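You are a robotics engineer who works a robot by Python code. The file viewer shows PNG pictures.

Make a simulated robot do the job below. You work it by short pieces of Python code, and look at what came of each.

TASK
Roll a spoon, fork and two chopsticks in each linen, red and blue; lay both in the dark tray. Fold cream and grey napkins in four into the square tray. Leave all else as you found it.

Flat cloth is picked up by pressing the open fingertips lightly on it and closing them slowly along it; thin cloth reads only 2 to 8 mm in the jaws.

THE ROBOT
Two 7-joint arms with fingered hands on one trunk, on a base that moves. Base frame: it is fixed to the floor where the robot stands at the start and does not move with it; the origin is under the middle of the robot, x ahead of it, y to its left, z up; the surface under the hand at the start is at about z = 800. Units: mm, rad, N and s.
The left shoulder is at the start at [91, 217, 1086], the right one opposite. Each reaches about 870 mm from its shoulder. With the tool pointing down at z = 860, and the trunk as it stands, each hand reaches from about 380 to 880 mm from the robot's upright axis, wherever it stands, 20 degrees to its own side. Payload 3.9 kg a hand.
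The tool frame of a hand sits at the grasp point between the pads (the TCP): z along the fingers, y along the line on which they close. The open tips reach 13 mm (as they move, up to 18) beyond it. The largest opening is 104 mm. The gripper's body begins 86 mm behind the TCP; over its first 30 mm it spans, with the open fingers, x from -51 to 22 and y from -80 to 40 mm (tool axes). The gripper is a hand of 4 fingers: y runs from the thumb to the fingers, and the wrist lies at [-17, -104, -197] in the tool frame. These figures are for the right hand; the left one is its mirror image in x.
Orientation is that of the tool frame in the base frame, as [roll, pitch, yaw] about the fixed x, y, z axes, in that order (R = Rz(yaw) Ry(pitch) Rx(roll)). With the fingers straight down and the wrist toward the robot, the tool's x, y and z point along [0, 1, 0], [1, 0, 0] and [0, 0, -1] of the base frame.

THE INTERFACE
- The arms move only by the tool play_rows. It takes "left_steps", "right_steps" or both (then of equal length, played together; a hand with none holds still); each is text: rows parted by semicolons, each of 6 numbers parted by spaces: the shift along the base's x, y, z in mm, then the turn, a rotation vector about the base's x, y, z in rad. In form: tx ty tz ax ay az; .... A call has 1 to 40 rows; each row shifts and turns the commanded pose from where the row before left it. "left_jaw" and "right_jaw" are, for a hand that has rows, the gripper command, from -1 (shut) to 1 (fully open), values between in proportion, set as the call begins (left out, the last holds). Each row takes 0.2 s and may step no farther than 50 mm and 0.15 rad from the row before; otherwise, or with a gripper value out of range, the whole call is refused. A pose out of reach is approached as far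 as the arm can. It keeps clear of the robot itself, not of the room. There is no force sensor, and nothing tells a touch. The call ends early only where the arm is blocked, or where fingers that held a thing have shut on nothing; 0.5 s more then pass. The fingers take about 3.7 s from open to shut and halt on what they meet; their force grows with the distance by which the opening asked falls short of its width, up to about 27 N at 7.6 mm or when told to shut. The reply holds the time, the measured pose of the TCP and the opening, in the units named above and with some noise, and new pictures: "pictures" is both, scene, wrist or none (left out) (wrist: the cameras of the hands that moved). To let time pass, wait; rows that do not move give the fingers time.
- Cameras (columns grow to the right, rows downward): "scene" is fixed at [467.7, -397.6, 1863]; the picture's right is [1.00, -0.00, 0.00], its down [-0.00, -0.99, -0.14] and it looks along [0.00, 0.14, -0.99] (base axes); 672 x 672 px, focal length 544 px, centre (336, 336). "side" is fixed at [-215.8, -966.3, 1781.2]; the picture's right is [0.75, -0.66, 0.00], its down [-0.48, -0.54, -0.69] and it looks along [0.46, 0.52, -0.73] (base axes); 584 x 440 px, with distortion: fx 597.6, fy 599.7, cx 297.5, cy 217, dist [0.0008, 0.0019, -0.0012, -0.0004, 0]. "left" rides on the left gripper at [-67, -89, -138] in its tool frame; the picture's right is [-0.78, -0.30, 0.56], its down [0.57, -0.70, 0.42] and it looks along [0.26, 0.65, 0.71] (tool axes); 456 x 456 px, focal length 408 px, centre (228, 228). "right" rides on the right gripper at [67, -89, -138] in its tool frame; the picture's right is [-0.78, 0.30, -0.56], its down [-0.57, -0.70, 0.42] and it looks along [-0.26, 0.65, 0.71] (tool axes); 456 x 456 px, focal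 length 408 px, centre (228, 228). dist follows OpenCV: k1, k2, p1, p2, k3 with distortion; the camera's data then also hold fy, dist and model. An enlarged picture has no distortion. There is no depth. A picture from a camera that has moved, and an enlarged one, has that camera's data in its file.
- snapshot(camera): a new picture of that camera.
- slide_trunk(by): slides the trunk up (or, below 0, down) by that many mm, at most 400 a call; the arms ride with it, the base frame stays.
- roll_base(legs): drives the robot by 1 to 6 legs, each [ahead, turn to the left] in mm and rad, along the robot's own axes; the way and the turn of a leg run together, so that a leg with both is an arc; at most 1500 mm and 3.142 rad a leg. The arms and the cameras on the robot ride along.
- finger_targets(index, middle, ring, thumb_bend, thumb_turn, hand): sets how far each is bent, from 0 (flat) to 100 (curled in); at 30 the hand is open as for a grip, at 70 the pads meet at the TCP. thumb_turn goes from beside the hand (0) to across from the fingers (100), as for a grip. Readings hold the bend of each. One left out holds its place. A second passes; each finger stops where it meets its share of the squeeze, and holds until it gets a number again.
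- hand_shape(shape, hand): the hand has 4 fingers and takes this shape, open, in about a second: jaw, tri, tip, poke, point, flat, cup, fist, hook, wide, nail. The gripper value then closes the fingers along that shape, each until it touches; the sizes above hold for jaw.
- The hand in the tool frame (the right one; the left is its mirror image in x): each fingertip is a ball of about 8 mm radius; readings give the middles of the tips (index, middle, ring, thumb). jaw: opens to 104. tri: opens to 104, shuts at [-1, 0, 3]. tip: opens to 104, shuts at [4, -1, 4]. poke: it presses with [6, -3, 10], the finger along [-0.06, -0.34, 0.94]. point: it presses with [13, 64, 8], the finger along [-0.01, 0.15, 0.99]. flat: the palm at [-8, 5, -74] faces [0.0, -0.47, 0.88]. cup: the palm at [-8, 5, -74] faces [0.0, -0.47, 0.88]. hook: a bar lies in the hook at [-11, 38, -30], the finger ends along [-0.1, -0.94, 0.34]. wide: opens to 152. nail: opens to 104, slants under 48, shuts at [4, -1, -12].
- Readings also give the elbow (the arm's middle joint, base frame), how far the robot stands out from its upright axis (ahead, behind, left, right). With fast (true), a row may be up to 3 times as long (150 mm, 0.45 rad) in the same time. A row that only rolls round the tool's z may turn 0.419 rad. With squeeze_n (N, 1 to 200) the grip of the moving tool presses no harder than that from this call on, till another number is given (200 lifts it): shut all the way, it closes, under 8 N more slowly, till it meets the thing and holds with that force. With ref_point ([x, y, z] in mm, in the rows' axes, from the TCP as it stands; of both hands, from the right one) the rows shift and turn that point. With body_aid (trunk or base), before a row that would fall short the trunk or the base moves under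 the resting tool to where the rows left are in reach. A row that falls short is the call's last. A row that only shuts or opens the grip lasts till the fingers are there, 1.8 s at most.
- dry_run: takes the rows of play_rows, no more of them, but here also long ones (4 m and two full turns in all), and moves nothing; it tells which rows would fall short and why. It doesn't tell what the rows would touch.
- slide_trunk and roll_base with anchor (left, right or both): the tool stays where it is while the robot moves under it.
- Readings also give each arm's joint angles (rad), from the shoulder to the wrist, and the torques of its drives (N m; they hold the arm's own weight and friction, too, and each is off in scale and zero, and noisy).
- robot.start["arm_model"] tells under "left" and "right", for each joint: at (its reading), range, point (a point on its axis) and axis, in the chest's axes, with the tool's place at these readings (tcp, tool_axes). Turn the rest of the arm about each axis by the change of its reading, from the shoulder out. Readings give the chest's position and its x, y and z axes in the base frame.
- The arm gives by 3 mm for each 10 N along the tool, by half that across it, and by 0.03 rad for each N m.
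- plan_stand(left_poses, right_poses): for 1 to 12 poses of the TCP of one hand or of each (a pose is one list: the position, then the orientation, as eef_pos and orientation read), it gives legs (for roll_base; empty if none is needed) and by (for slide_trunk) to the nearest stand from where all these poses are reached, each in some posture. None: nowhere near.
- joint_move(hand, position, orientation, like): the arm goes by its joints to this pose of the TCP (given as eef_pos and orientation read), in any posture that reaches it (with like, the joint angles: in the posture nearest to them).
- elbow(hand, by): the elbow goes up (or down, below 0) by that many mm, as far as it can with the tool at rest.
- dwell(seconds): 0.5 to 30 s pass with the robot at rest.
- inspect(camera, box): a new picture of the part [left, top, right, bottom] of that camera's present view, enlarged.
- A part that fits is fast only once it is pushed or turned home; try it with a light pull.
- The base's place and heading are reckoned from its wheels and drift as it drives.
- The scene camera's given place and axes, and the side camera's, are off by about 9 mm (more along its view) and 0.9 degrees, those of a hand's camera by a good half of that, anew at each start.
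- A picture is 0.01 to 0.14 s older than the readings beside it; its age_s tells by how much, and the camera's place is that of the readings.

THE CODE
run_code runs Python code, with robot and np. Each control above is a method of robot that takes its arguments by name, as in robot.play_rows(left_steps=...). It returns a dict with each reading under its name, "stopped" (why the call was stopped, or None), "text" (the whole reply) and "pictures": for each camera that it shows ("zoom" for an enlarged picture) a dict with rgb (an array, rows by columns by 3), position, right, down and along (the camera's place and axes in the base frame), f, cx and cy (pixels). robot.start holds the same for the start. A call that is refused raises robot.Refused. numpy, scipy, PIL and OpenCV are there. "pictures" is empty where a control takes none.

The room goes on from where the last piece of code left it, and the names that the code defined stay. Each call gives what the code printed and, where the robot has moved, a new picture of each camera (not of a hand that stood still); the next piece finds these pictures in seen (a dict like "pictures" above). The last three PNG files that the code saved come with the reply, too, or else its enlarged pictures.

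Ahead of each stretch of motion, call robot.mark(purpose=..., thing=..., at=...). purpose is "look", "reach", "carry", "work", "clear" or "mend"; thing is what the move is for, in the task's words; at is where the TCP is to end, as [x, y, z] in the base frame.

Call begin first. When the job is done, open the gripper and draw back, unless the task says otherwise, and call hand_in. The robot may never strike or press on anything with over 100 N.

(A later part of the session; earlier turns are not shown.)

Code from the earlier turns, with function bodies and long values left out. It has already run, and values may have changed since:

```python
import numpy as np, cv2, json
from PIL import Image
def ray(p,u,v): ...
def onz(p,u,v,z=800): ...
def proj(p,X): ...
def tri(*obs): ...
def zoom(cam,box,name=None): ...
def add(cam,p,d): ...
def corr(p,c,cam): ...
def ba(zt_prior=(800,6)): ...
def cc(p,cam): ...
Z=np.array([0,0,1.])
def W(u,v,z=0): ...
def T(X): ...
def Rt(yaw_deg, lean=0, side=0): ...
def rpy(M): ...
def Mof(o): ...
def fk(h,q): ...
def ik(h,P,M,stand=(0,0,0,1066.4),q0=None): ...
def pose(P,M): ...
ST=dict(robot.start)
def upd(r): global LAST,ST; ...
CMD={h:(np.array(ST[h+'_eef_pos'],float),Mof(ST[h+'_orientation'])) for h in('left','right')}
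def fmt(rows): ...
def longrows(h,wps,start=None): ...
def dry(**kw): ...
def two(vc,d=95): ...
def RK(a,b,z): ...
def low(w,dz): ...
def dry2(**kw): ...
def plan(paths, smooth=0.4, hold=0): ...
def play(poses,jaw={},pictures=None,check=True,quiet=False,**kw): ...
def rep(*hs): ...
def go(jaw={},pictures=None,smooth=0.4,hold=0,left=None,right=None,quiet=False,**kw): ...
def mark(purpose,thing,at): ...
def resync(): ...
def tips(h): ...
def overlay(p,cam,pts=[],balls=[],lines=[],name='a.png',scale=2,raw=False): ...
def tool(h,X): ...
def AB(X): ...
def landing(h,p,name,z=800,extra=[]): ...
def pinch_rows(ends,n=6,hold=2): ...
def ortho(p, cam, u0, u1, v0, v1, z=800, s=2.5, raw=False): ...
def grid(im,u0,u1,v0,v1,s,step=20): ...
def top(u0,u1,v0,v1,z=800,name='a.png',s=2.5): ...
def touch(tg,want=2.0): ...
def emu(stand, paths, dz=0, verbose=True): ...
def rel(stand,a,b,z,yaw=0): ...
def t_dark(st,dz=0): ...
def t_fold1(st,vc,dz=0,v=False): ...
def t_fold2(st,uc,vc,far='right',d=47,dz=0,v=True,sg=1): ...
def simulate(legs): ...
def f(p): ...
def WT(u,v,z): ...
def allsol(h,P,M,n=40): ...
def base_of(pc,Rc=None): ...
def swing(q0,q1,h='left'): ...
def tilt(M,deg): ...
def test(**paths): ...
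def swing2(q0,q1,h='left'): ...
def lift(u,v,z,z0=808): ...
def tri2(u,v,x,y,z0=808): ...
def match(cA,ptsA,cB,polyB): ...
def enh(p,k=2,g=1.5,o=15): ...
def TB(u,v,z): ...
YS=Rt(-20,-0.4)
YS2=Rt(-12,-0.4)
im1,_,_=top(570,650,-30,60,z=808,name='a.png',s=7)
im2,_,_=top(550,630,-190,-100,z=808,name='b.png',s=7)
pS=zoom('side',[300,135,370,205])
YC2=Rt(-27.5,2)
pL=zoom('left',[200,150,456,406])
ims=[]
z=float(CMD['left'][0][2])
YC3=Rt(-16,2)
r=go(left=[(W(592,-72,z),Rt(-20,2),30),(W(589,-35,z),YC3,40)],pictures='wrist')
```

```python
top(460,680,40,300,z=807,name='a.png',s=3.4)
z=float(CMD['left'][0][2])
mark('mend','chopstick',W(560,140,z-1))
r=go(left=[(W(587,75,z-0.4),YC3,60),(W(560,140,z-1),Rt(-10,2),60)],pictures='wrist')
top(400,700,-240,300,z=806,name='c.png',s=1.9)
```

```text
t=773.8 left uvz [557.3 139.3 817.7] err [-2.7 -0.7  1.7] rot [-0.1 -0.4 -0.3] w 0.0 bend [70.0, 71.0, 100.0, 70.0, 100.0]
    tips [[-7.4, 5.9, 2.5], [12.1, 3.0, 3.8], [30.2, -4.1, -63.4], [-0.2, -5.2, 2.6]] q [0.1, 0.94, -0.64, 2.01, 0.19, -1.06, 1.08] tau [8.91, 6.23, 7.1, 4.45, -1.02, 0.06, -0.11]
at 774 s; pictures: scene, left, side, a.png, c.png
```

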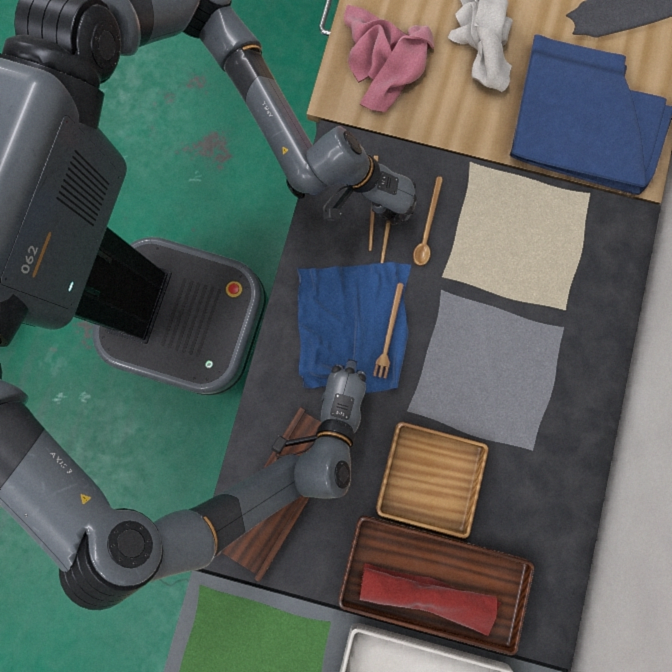

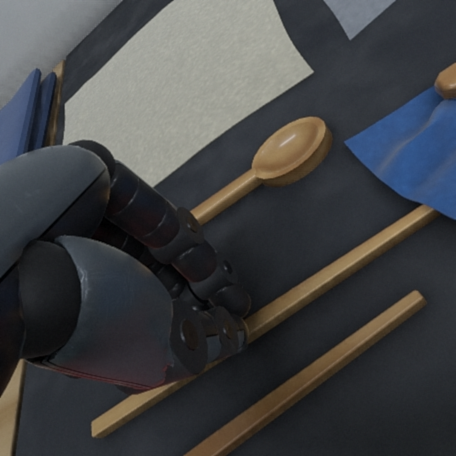

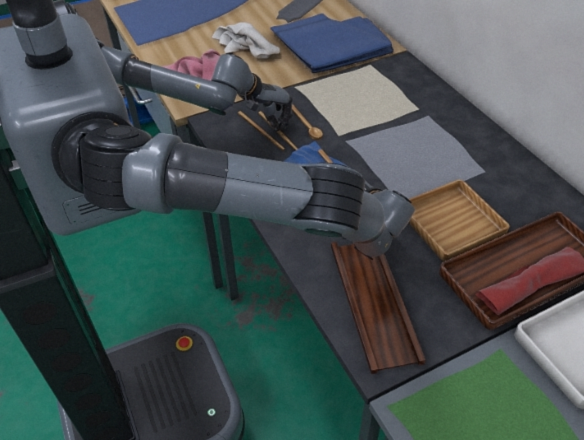

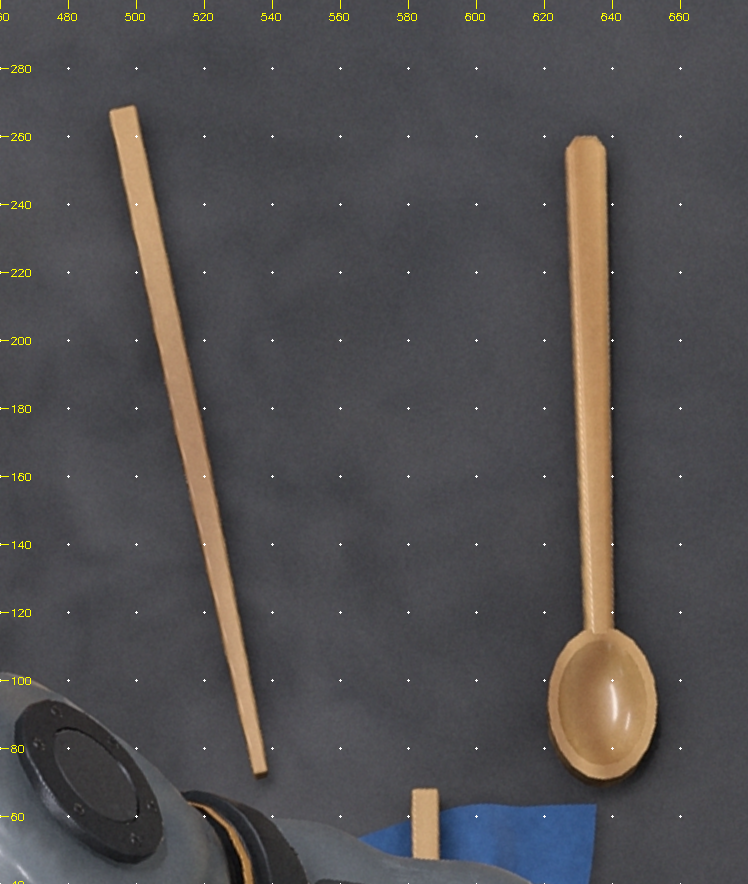

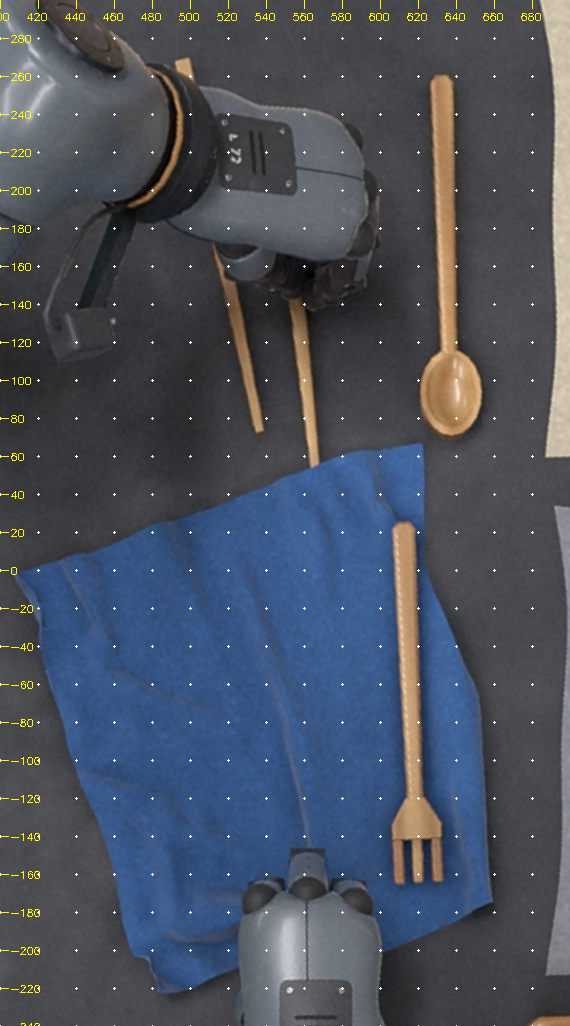

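```python
cL=cc(seen['left'],'left')
tipU=T(onz(cL,418,296,805)); midU=T(onz(cL,205,450,807)); print(tipU,midU, T(onz(cL,97,428,807)))
d=(midU-tipU)[:2]; d/=np.linalg.norm(d); print(np.degrees(np.arctan2(-d[0],d[1])))
tgt=tipU[:2]+d*96+np.array([d[1],-d[0]])*14+[2.3,0.7]; print(tgt)
z=float(CMD['left'][0][2]); YC4=Rt(-4,2)
mark('mend','chopstick',W(*tgt,z))
r=go(left=[(W(548,160,z),Rt(-7,2),45),(W(*tgt,z),YC4,35)],pictures='wrist')
top(400,700,-240,300,z=806,name='c.png',s=1.9)
```

```text
[536.6  67.4 805. ] [516.1 166.7 807. ] [544.7 229.8 807. ]
11.691649818264247
[533.2 164.9]
t=775.8 left uvz [530.7 164.9 817.7] err [-2.5 -0.1  1.7] rot [ 0.2 -0.2 -0.1] w 0.0 bend [70.0, 71.0, 100.0, 70.0, 100.0]
    tips [[-7.4, 5.9, 2.5], [12.1, 3.0, 3.8], [30.2, -4.1, -63.4], [-0.2, -5.2, 2.6]] q [-0.01, 0.97, -0.58, 2.08, 0.14, -1.11, 1.16] tau [6.91, 5.91, 6.12, 4.87, -1.07, -0.18, 0.0]
at 776 s; pictures: scene, left, side, c.png
```

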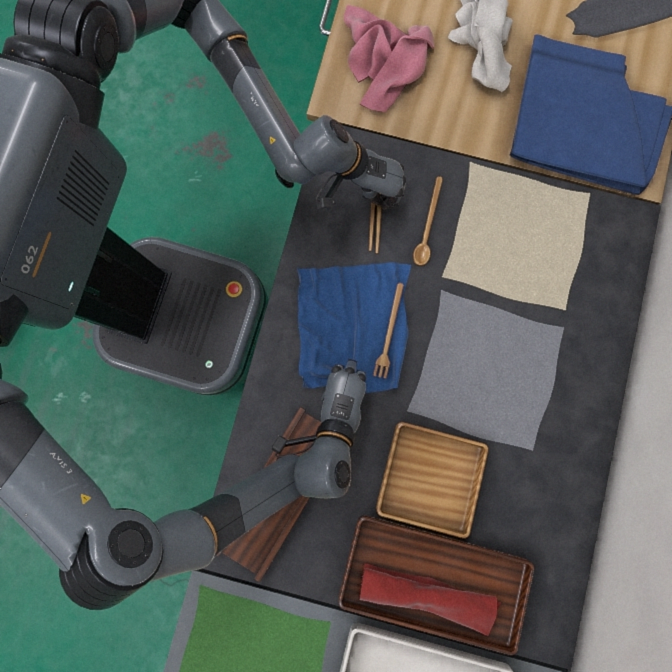

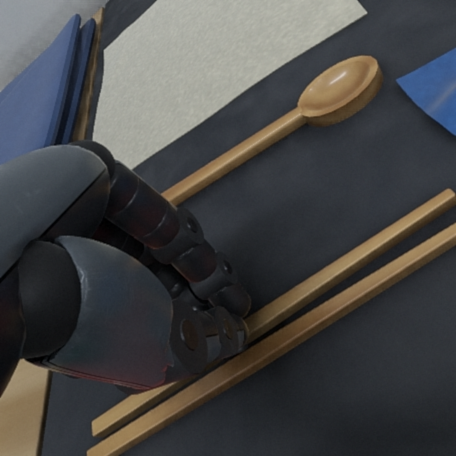

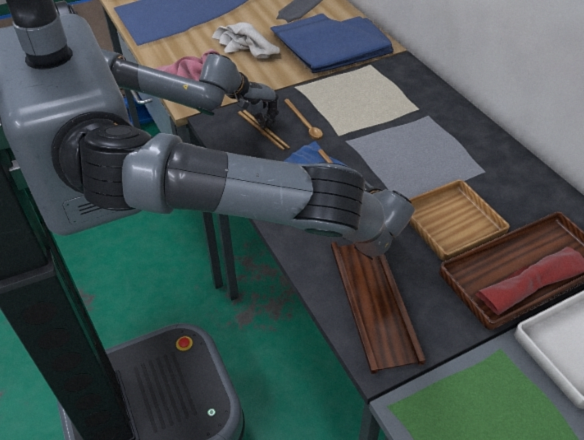

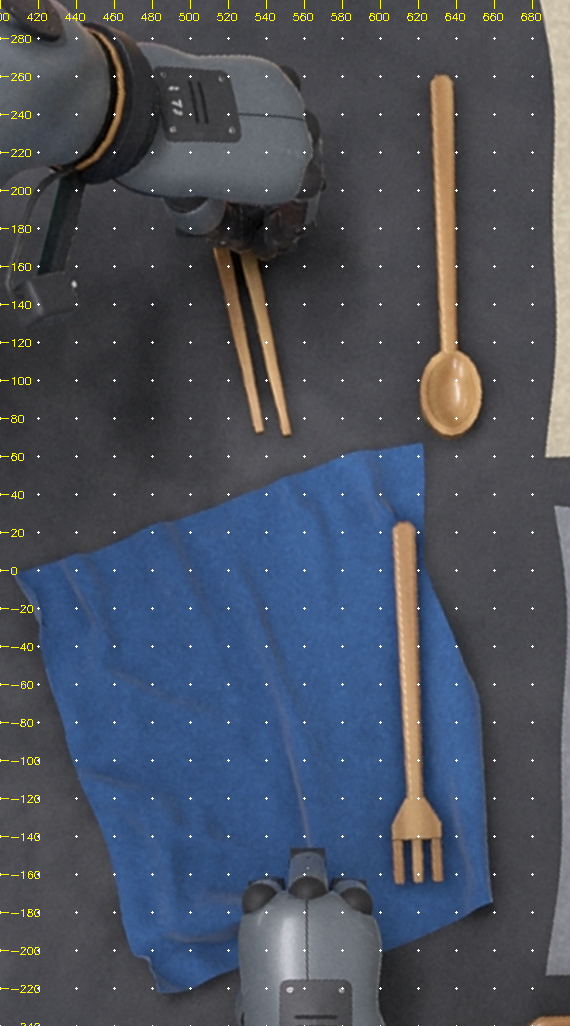

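```python
P=CMD['left'][0]; YA2=Rt(74,24); YF=Rt(-14,-0.4)
mark('mend','blue linen',W(525,-186,817))
r=go(right=[(W(525,-186,817),Rt(68,14),40)],left=[(P+Z*24,YC4,60)],quiet=True)
mark('mend','fork',W(608,-70,840))
r=go(right=[(W(525,-188,817),Rt(68,14),-0.6),(W(522,-204,821),Rt(68,14),30),(W(510,-240,860),Rt(60,14),120),(W(530,-300,900),Rt(30,8),200)],
     left=[(W(545,140,858),YC4,80),(W(585,60,875),Rt(-9),120),(W(598,30,878),Rt(-11),120),(W(600,25,878),Rt(-11),120)],jaw={'left':22,'right':30},pictures='wrist',squeeze_n=8)
top(380,700,-250,90,z=805,name='c.png',s=2.6); pS=zoom('side',[265,130,395,245],'a.png')
```

```text
t=780.9 left uvz [597.6  24.7 878.9] err [-2.4 -0.3  0.9] rot [ 0.2 -0.   0. ] w 22.8 bend [62.0, 62.0, 95.0, 61.0, 100.0]
    tips [[-7.9, 19.6, 3.8], [10.9, 19.0, 4.1], [29.0, -7.3, -53.6], [0.4, -19.9, 3.0]] q [0.44, 0.7, -0.76, 1.95, 0.24, -1.39, 1.08] tau [13.16, 2.85, 7.43, 6.02, -1.54, 0.26, 0.01]
t=780.9 right uvz [ 529.  -300.3  901. ] err [-1.  -0.3  1. ] rot [-0.   0.   0.1] w 27.6 bend [58.0, 58.0, 95.0, 59.0, 100.0]
    tips [[8.6, 23.0, 4.4], [-10.8, 23.2, 4.8], [-30.2, -6.3, -54.7], [-0.1, -23.6, 2.8]] q [1.36, 1.51, -1.99, 2.15, 0.51, -0.12, 0.9] tau [10.96, 4.36, 7.51, 0.26, -0.58, 0.4, 0.14]
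at 781 s; pictures: scene, right, left, side, c.png, a.png
```

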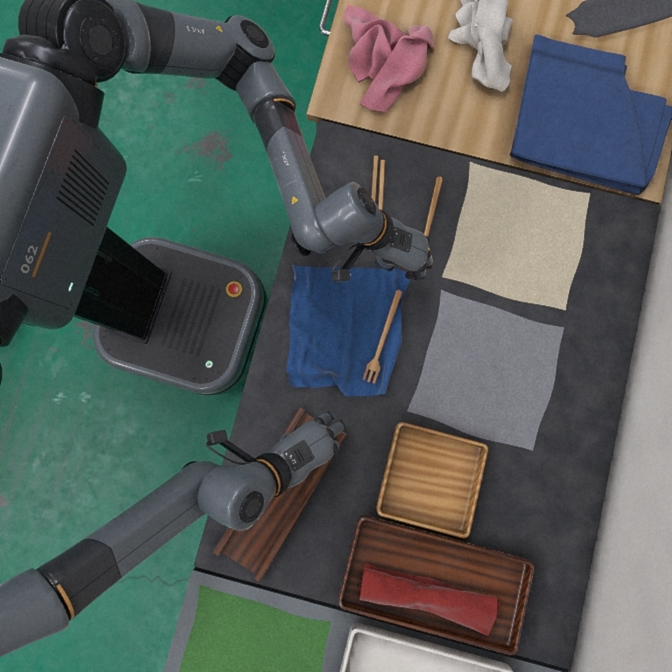

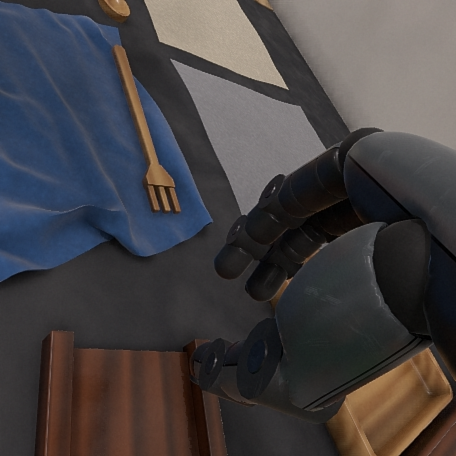

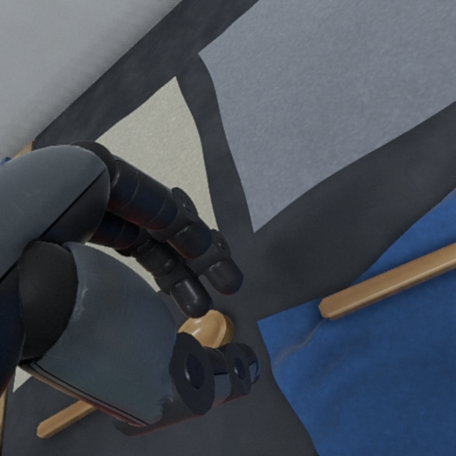

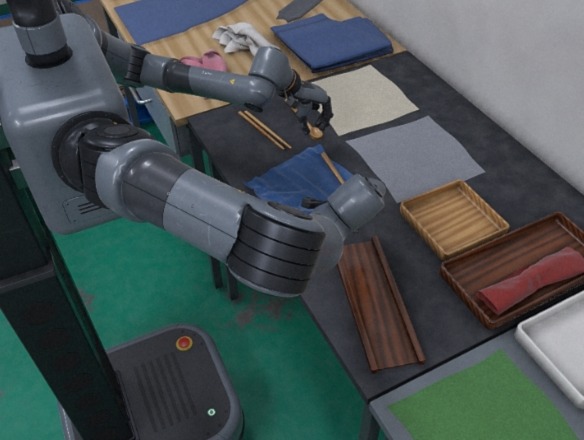

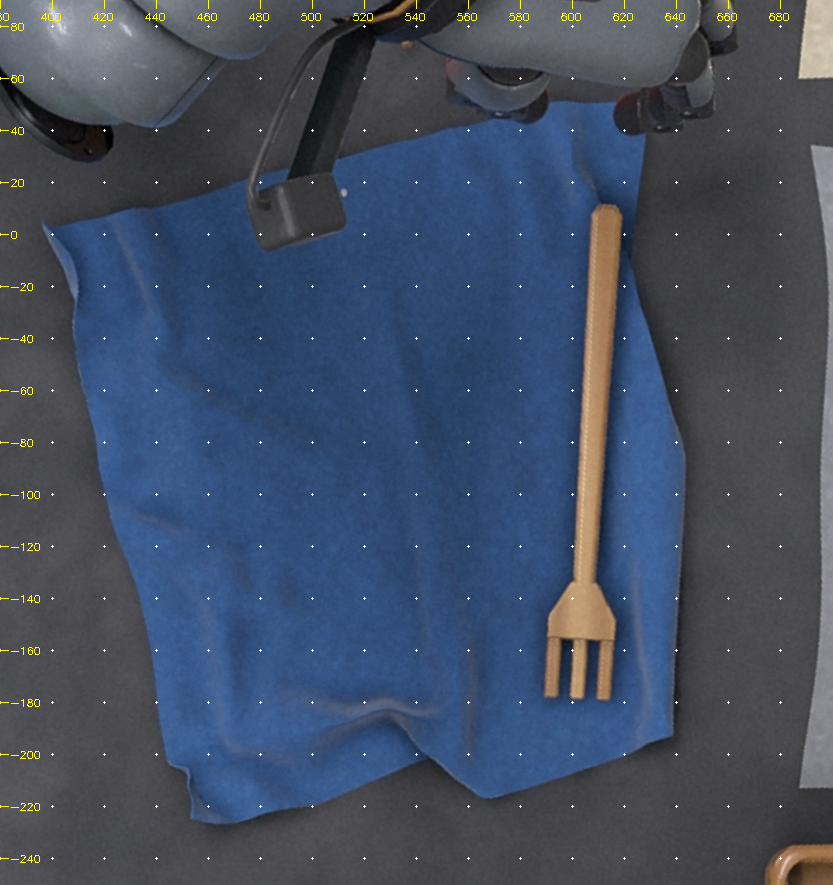

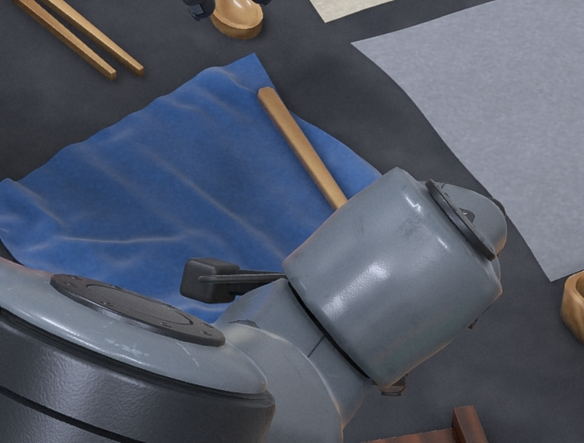

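```python
YG=Rt(-7,-0.4)
mark('mend','blue linen',W(538,-199,811))
r=go(right=[(W(536,-225,870),Rt(2),180),(W(538,-199,835),YG,120)],quiet=True)
touch({'right':(538,-199,811,YG)},want=1.8)
P=CMD['right'][0]
r=go(right=[(P+W(3,-3,0),YG,-1.6)],jaw={'right':72},pictures='wrist',squeeze_n=20)
top(380,700,-250,90,z=805,name='c.png',s=2.6)
```

```text
give {'right': 1.2} {'right': 811.0}
give {'right': 1.4} {'right': 809.9}
t=787.1 right uvz [ 541.  -202.1  811.8] err [-0.  -0.1  1.9] rot [ 0.  -0.2 -0.1] w 71.2 bend [42.0, 42.0, 95.0, 43.0, 99.0]
    tips [[10.6, 42.8, 4.2], [-11.6, 42.9, 4.1], [-30.2, -6.3, -54.7], [0.1, -44.6, 3.5]] q [1.02, 0.98, -1.67, 2.0, 0.29, -0.96, 1.62] tau [12.45, 4.93, 7.07, 1.98, -0.96, -0.17, 0.19]
at 787 s; pictures: scene, right, side, c.png
```

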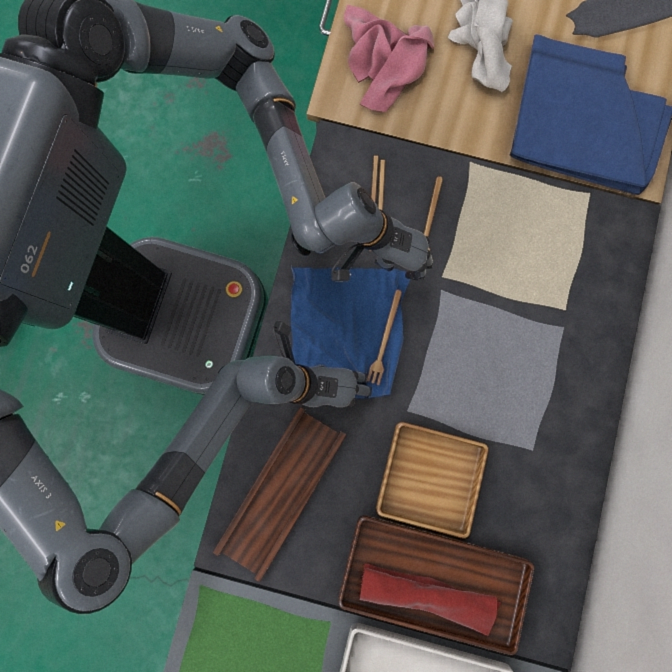

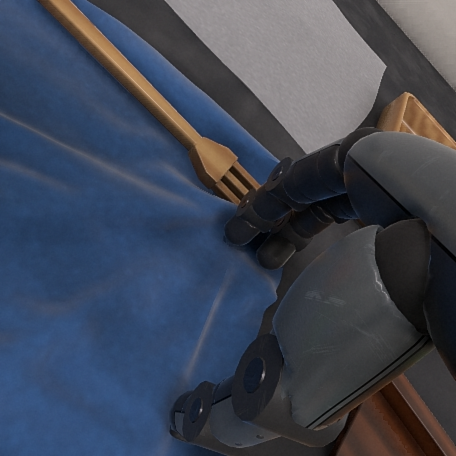

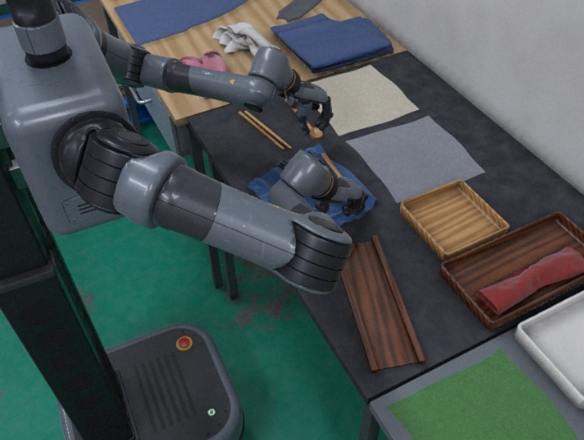

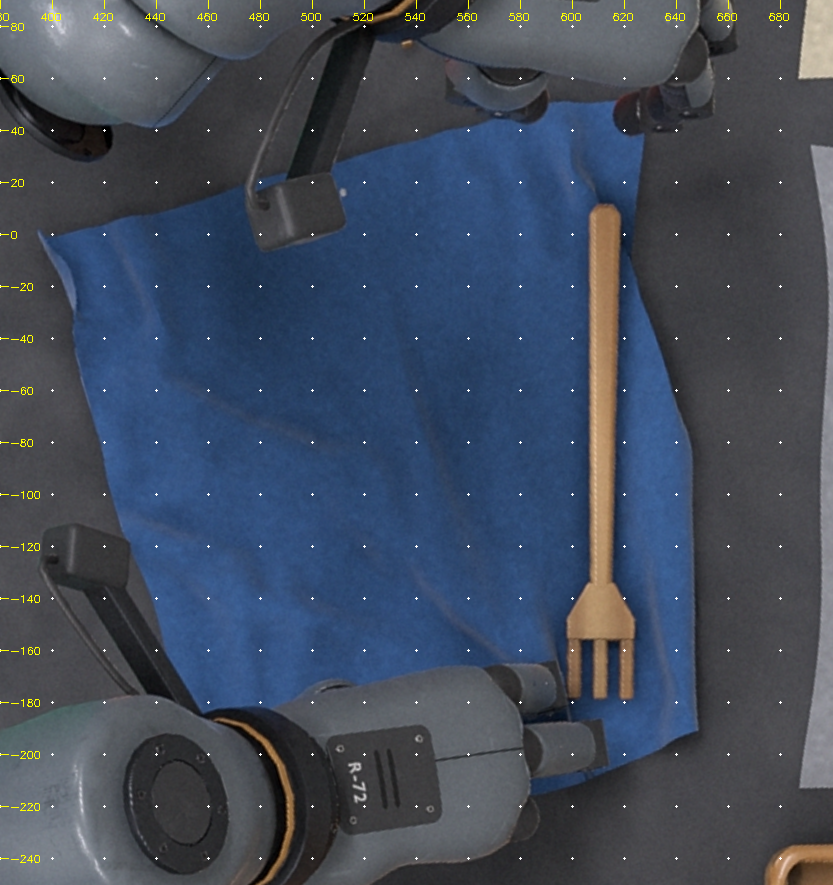

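```python
P=CMD['right'][0]; YF=Rt(-16,-0.4)
mark('mend','fork',W(611,-75,835))
r=go(right=[(P+Z*20,YG,80),(W(500,-290,880),Rt(10),200),(W(490,-310,890),Rt(14),120)],left=[(W(604,-5,872),Rt(-13),120),(W(612,-72,848),YF,150),(W(612.5,-75,835),YF,60)],jaw={'right':30},pictures='wrist')
im,_,_=top(400,680,-250,-120,z=805,name='c.png',s=4.5)
Image.fromarray(grid(np.clip((im.astype(float)-10)*1.5,0,255).astype(np.uint8),400,680,-250,-120,4.5)).save('c.png')
Image.fromarray(enh(r['pictures']['right'],2,1.6,5)).save('a.png')
pL=zoom('left',[200,130,456,386]); ims=[]
for z in (808,814):
    im,_,_=ortho(pL,'left',580,660,-170,-50,z,5); ims.append(grid(im,580,660,-170,-50,5))
Image.fromarray(np.hstack(ims)).save('b.png')
```

```text
t=789.1 left uvz [609.9 -75.5 835.7] err [-2.6 -0.5  0.7] rot [ 0.  -0.2  0.1] w 22.8 bend [62.0, 62.0, 95.0, 61.0, 100.0]
    tips [[-7.9, 19.6, 3.8], [10.9, 19.0, 4.1], [29.0, -7.3, -53.6], [0.4, -19.9, 3.0]] q [0.56, 0.47, -0.94, 1.7, 0.16, -1.32, 1.12] tau [14.17, 0.79, 7.21, 6.85, -1.54, 0.27, 0.05]
t=789.1 right uvz [ 490.  -310.7  891.1] err [ 0.  -0.7  1.1] rot [ 0.  -0.   0.2] w 29.6 bend [59.0, 58.0, 95.0, 59.0, 100.0]
    tips [[8.7, 23.1, 4.5], [-11.6, 23.0, 3.6], [-30.2, -6.3, -54.7], [0.1, -23.1, 2.8]] q [1.14, 1.57, -1.76, 2.33, 0.48, -0.5, 1.09] tau [10.75, 5.12, 6.75, 1.54, -0.72, 0.22, 0.04]
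at 789 s; pictures: scene, right, left, side, c.png, a.png, b.png
```

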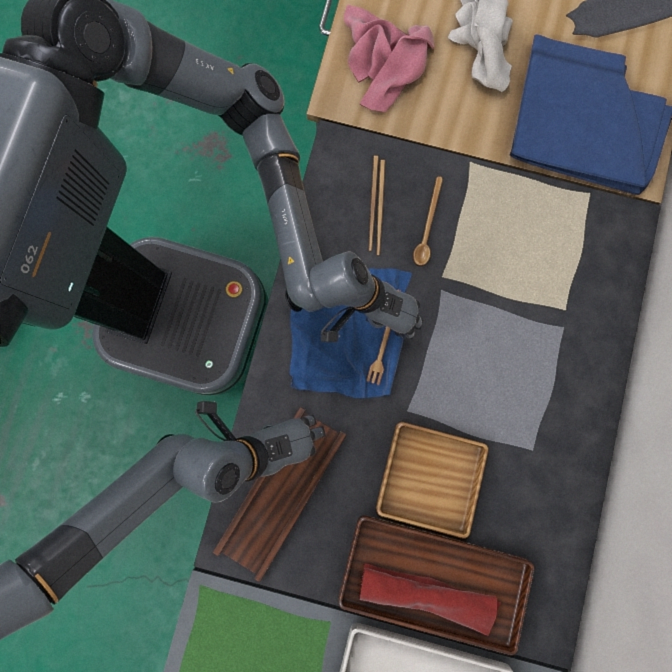

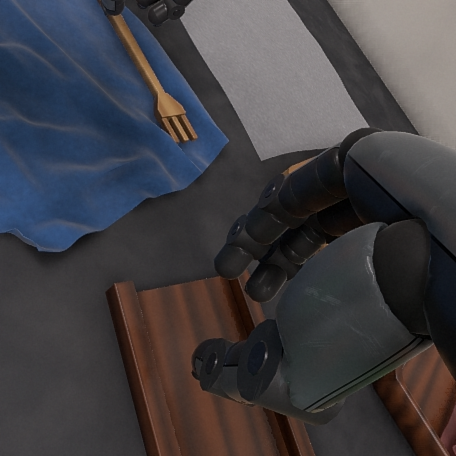

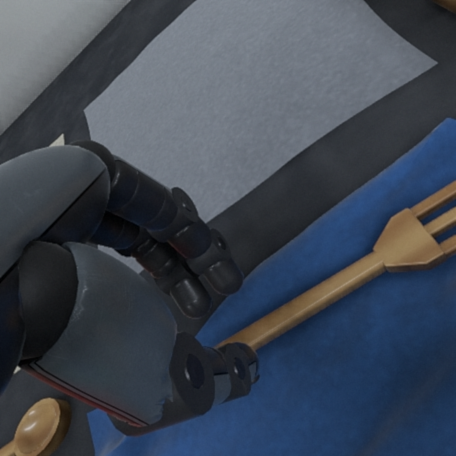

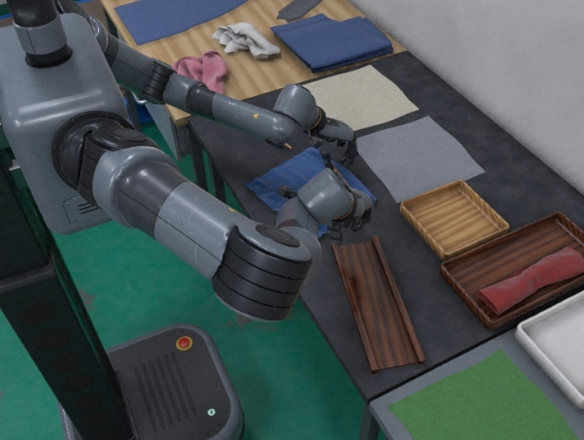

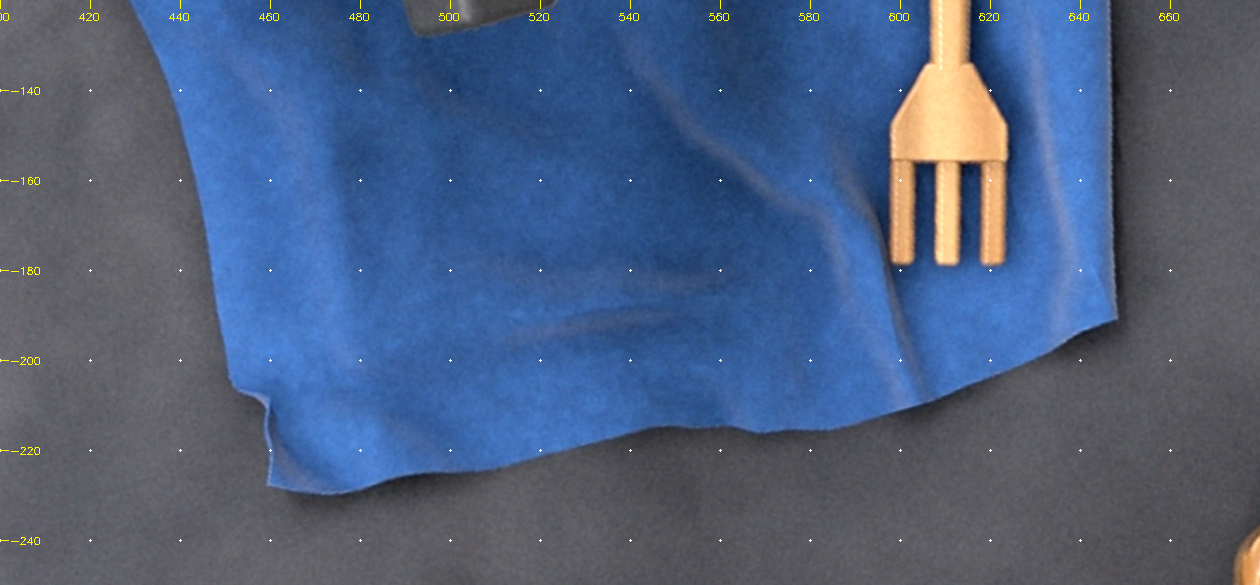

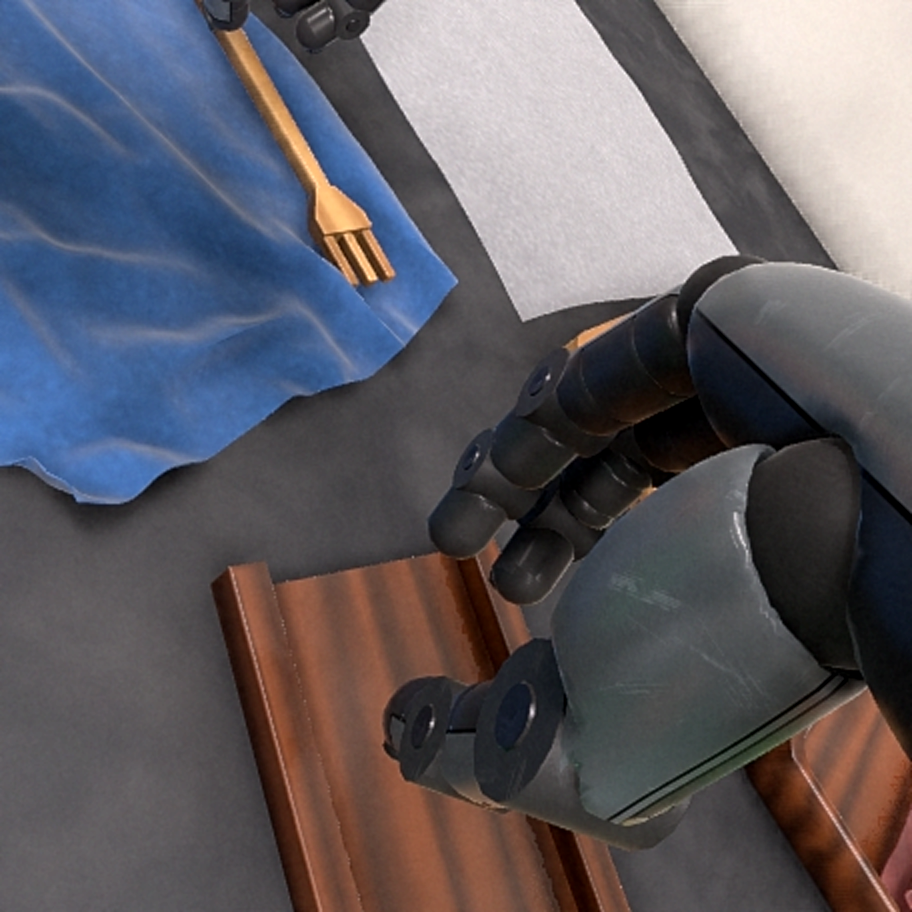

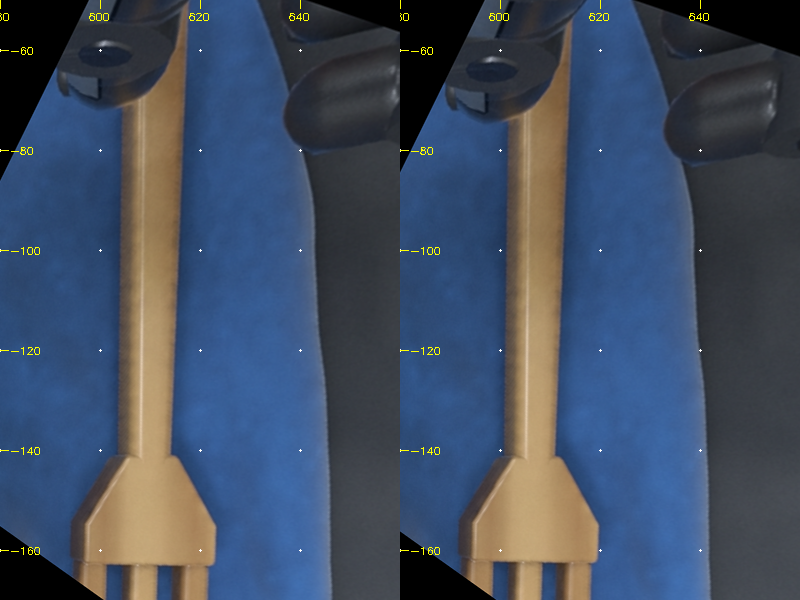

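```python
mark('mend','fork',W(612,-76,817))
r=go(left=[(W(612,-76,824),YF,50),(W(612,-76,816.8),YF,25)],quiet=True)
r=play(pinch_rows({'left':[0,0,0]},n=3,hold=1),jaw={'left':0},squeeze_n=6,check=False)
YF2=Rt(-6.4,-0.4)
mark('carry','fork',W(564.3,-82,818))
r=go(left=[(W(611,-76,830),YF,45),(W(590,-79,838),Rt(-11,-0.4),80),(W(565,-82,828),YF2,60)],pictures='wrist')
top(380,700,-250,90,z=812,name='c.png',s=2.6)
```

```text
t=792.9 left uvz [609.7 -77.  819.4] err [-2.3 -1.   2.6] rot [-0.1 -0.3  0.1] w 3.2 bend [71.0, 71.0, 100.0, 68.0, 100.0]
    tips [[-7.1, 5.7, 4.0], [10.2, 5.7, 2.6], [30.0, -5.6, -61.9], [-0.5, -7.0, 0.9]] q [0.55, 0.46, -0.95, 1.66, 0.13, -1.28, 1.13] tau [12.89, 0.33, 5.64, 5.35, -1.11, 0.03, -0.05]
t=794.6 left uvz [566.  -82.5 830.3] err [ 1.  -0.5  2.3] rot [ 0.1 -0.3 -0.4] w 0.0 bend [71.0, 71.0, 100.0, 71.0, 100.0]
    tips [[-7.4, 4.7, 4.7], [10.9, 4.3, 3.1], [29.6, -6.1, -61.9], [-0.1, -6.1, 2.0]] q [0.48, 0.43, -0.98, 1.78, 0.02, -1.48, 1.3] tau [13.82, -1.45, 6.13, 6.34, -1.62, 0.03, 0.01]
STOPPED stopped in row 7 (left hand): the held thing left the tool; the commanded pose is now the measured one
clock: 794.6
left_eef_pos: [521.3, -235.3, 830.3]
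left_orientation: [-3.14, 0.0, 1.452]
left_grip_width: 0.0
left_shape: tri
left_bend: [71.0, 71.0, 100.0, 71.0, 100.0]
left_fingertips: [[-7.4, 4.7, 4.7], [10.9, 4.3, 3.1], [29.6, -6.1, -61.9], [-0.1, -6.1, 2.0]]
left_joint angles: [0.485, 0.429, -0.976, 1.784, 0.019, -1.48, 1.3]
left_joint torques: [13.82, -1.45, 6.13, 6.34, -1.62, 0.03, 0.01]
left_elbow: [301.0, 118.0, 985.1]
right_eef_pos: [385.4, -433.6, 891.0]
right_orientation: [-3.14, 0.0, 1.819]
right_grip_width: 29.6
right_shape: tri
right_bend: [59.0, 58.0, 95.0, 59.0, 100.0]
right_fingertips: [[8.7, 23.1, 4.5], [-11.6, 23.0, 3.6], [-30.2, -6.3, -54.7], [0.1, -23.1, 2.8]]
right_joint angles: [1.141, 1.573, -1.763, 2.327, 0.485, -0.501, 1.089]
right_joint torques: [9.82, 5.5, 7.25, 1.29, -0.81, 0.29, 0.07]
right_elbow: [26.9, -633.0, 1258.0]
left joints allow a turn about the tool's z of: [4.189, -1.047]
trunk travel left (down, up): [-670.0, 270.0]
robot x, y, heading: [-7.4, -104.7, -0.296]
stands out: [590.0, 240.0, 380.0, 570.0]
chest position: [-8.9, -108.9, 1216.7]
chest axes: [[0.9553, -0.2957, 0.0], [0.2957, 0.9553, 0.0001], [0.0, -0.0001, 1.0]]
stopped in row 7 (left hand): the held thing left the tool; the commanded pose is now the measured one
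Traceback (most recent call last):
  File "code203", line 6, in <module>
    r=go(left=[(W(611,-76,830),YF,45),(W(590,-79,838),Rt(-11,-0.4),80),(W(565,-82,828),YF2,60)],pictures='wrist')
  File "code11", line 42, in go
    return play(plan(paths,smooth,hold),jaw,pictures,quiet=quiet,**kw)
  File "code11", line 33, in play
    if r['stopped']: print('STOPPED',r['stopped']); print(r['text']); raise RuntimeError('stopped')
                                                                      ^^^^^^^^^^^^^^^^^^^^^^^^^^^^^
RuntimeError: stopped
at 795 s; pictures: scene, left, side
```

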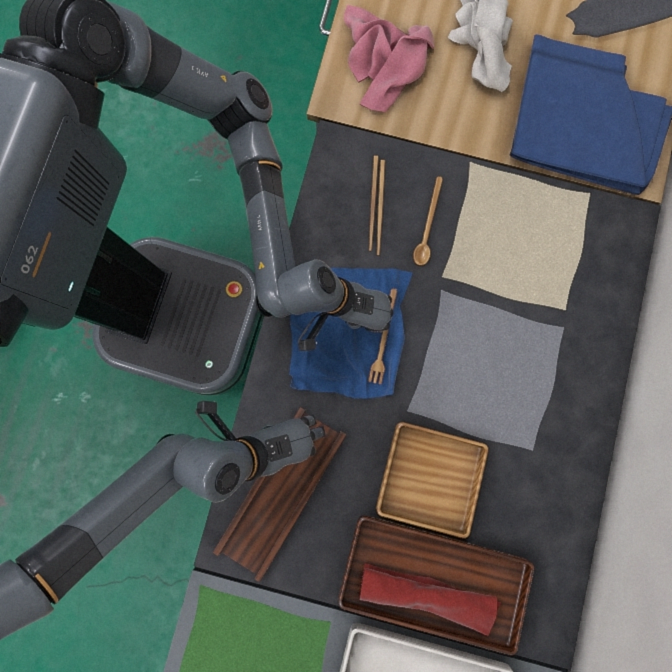

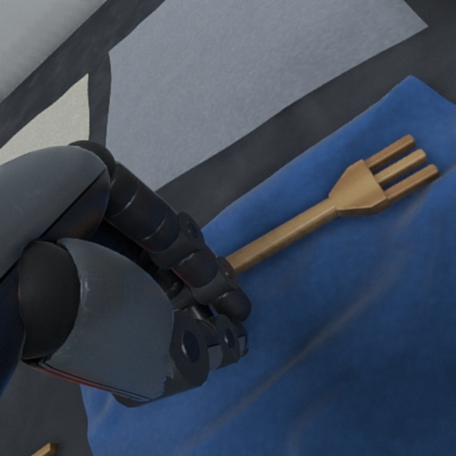

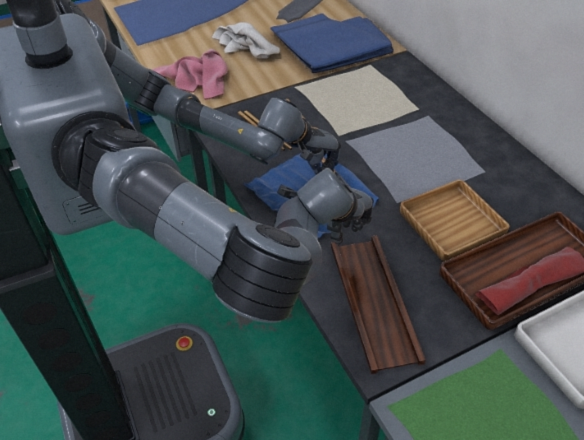

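```python
resync()
im,_,_=top(560,670,-200,60,z=808,name='c.png',s=3.4)
mark('mend','fork',W(610,-80,822))
r=go(left=[(W(580,-80,845),Rt(-9),80)],quiet=True)
r=upd(robot.hand_shape(shape='nail',hand='left'))
YN=Rt(-14,0)
r=go(left=[(W(610,-80,838),YN,-1.2),(W(611,-80,822),YN,-1.4)],jaw={'left':22},pictures='wrist',squeeze_n=5)
print(T(tips('left')))
pL=zoom('left',[180,130,456,406]); ims=[]
for z in (804,810):
    im,_,_=ortho(pL,'left',580,660,-170,-40,z,5); ims.append(grid(im,580,660,-170,-40,5))
Image.fromarray(np.hstack(ims)).save('b.png'); Image.fromarray(enh(pL,2,1.3,5)).save('a.png')
```

```text
t=799.9 left uvz [611.2 -79.9 822. ] err [0.2 0.1 0. ] rot [ 0.  -0.   0.2] w 21.6 bend [72.0, 93.0, 95.0, 50.0, 100.0]
    tips [[-9.4, 18.1, -11.8], [11.0, -2.8, -46.1], [29.8, -6.7, -53.6], [-0.5, -19.5, -12.2]] q [0.56, 0.43, -0.94, 1.65, 0.11, -1.31, 1.16] tau [14.11, -0.34, 6.64, 6.25, -1.59, 0.26, 0.05]
[[629.7 -88.6 833.8]
 [608.  -69.  868.1]
 [603.3 -50.4 875.6]
 [591.7 -81.2 834.2]]
at 800 s; pictures: scene, left, side, c.png, b.png, a.png
```

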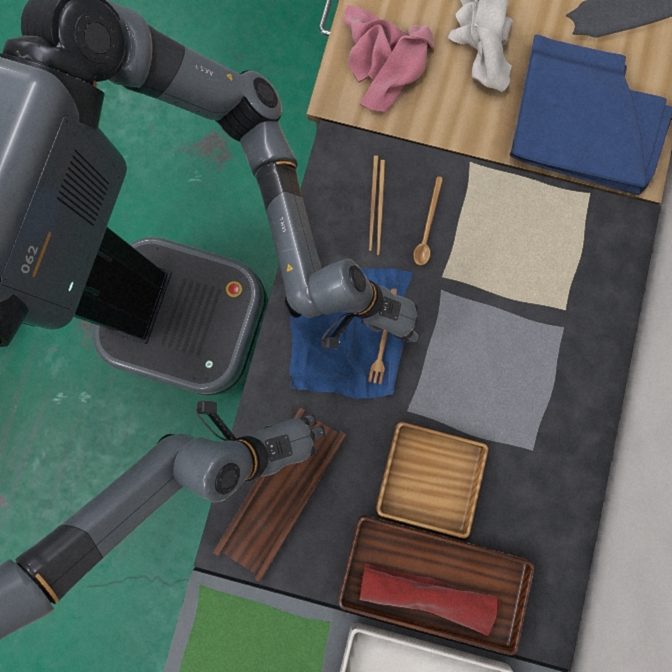

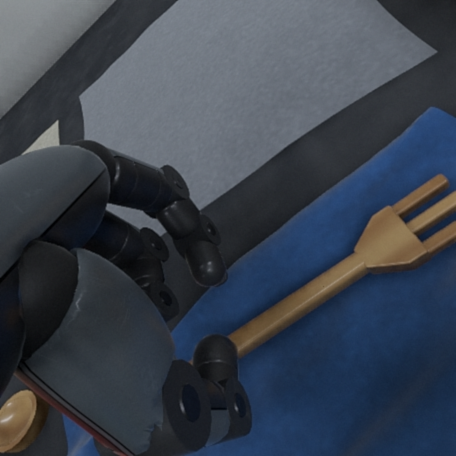

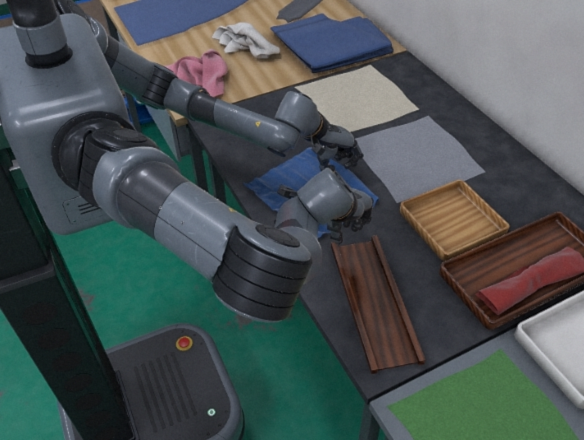

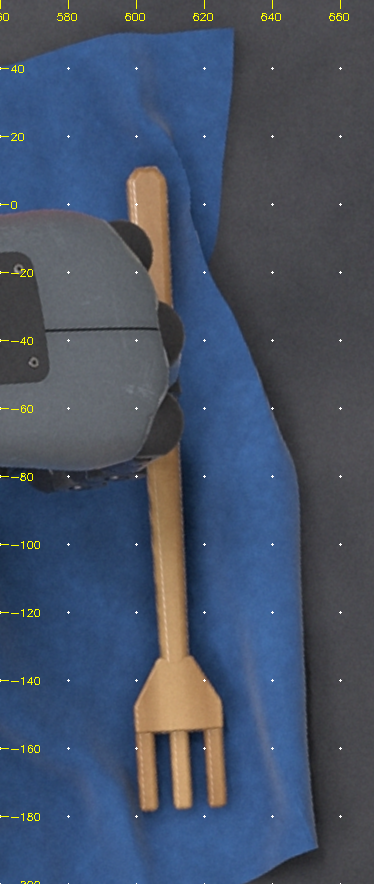

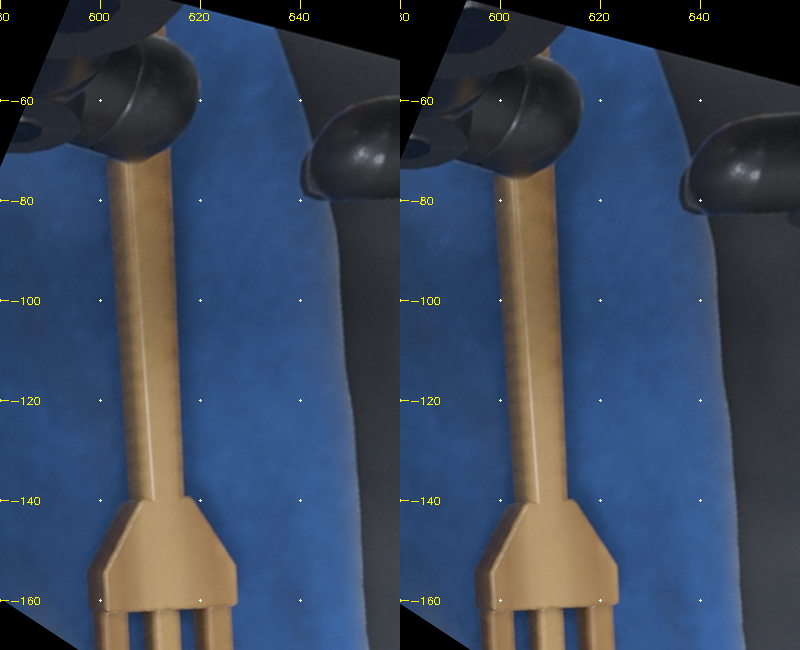

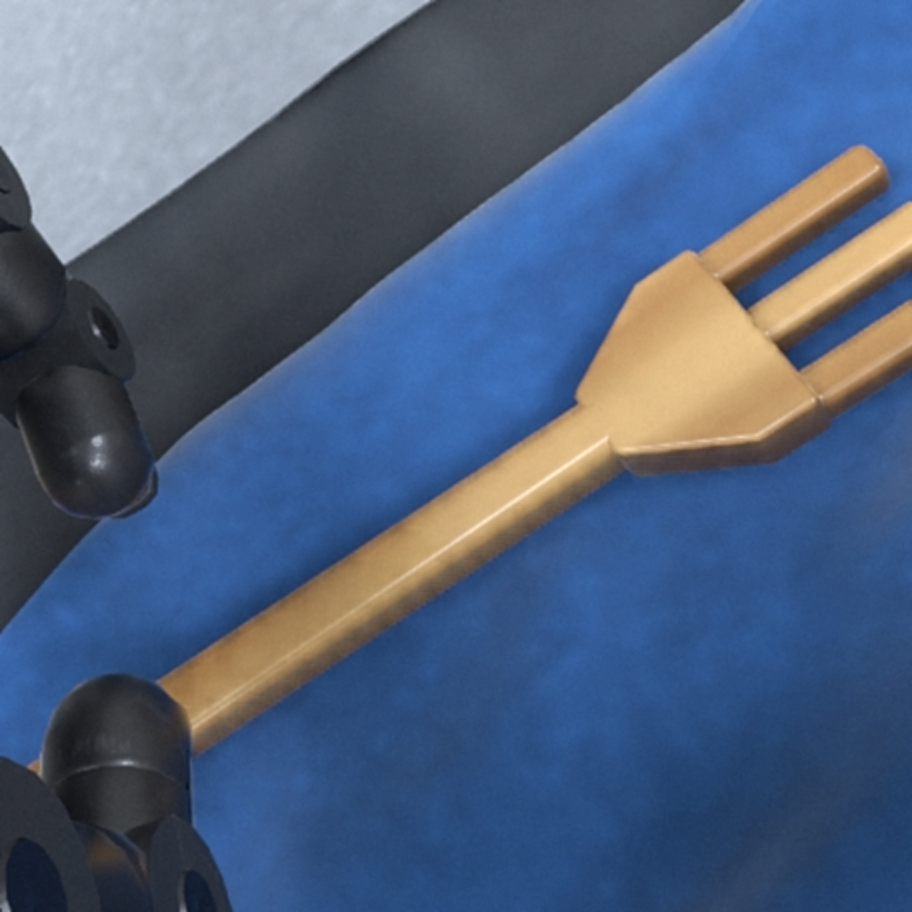

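```python
YN=Rt(-13,0)
mark('mend','fork',W(608,-82,798))
r=go(left=[(W(608,-82,806),YN,50),(W(608,-82,798),YN,25)])
r=play(pinch_rows({'left':[0,0,0]},n=2,hold=1),jaw={'left':0},squeeze_n=5,check=False)
mark('carry','fork',W(600,-82,816))
r=go(left=[(W(608,-82,808),YN,35),(W(598,-82,817),YN,50)],pictures='wrist')
top(500,700,-230,70,z=815,name='c.png',s=2.8)
```

```text
t=801.3 left uvz [608.3 -81.6 797.9] err [ 0.3  0.4 -0.1] rot [ 0.1 -0.   0.2] w 21.6 bend [72.0, 93.0, 95.0, 50.0, 100.0]
    tips [[-9.4, 18.1, -11.8], [11.0, -2.8, -46.1], [29.8, -6.7, -53.6], [-0.5, -19.5, -12.2]] q [0.53, 0.41, -0.97, 1.59, 0.07, -1.27, 1.2] tau [14.09, -1.08, 6.64, 6.25, -1.56, 0.21, 0.03]
t=803.1 left uvz [608.2 -81.9 798. ] err [0.2 0.1 0. ] rot [ 0.  -0.   0.2] w 4.8 bend [75.0, 98.0, 100.0, 50.0, 100.0]
    tips [[-7.8, 7.2, -12.4], [11.1, -2.8, -52.8], [29.7, -7.1, -60.2], [-0.4, -14.2, -13.4]] q [0.53, 0.41, -0.97, 1.59, 0.07, -1.27, 1.2] tau [14.08, -0.47, 6.54, 6.37, -1.48, 0.23, 0.01]
t=804.4 left uvz [598.4 -81.2 816.6] err [ 0.4  0.8 -0.4] rot [ 0.  -0.   0.2] w 4.8 bend [75.0, 99.0, 100.0, 50.0, 100.0]
    tips [[-7.8, 7.2, -12.4], [11.4, -3.6, -55.3], [29.2, -4.5, -61.8], [-0.4, -14.2, -13.4]] q [0.53, 0.44, -0.96, 1.67, 0.09, -1.33, 1.2] tau [13.96, -0.37, 6.75, 6.31, -1.54, 0.14, 0.02]
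at 804 s; pictures: scene, left, side, c.png
```

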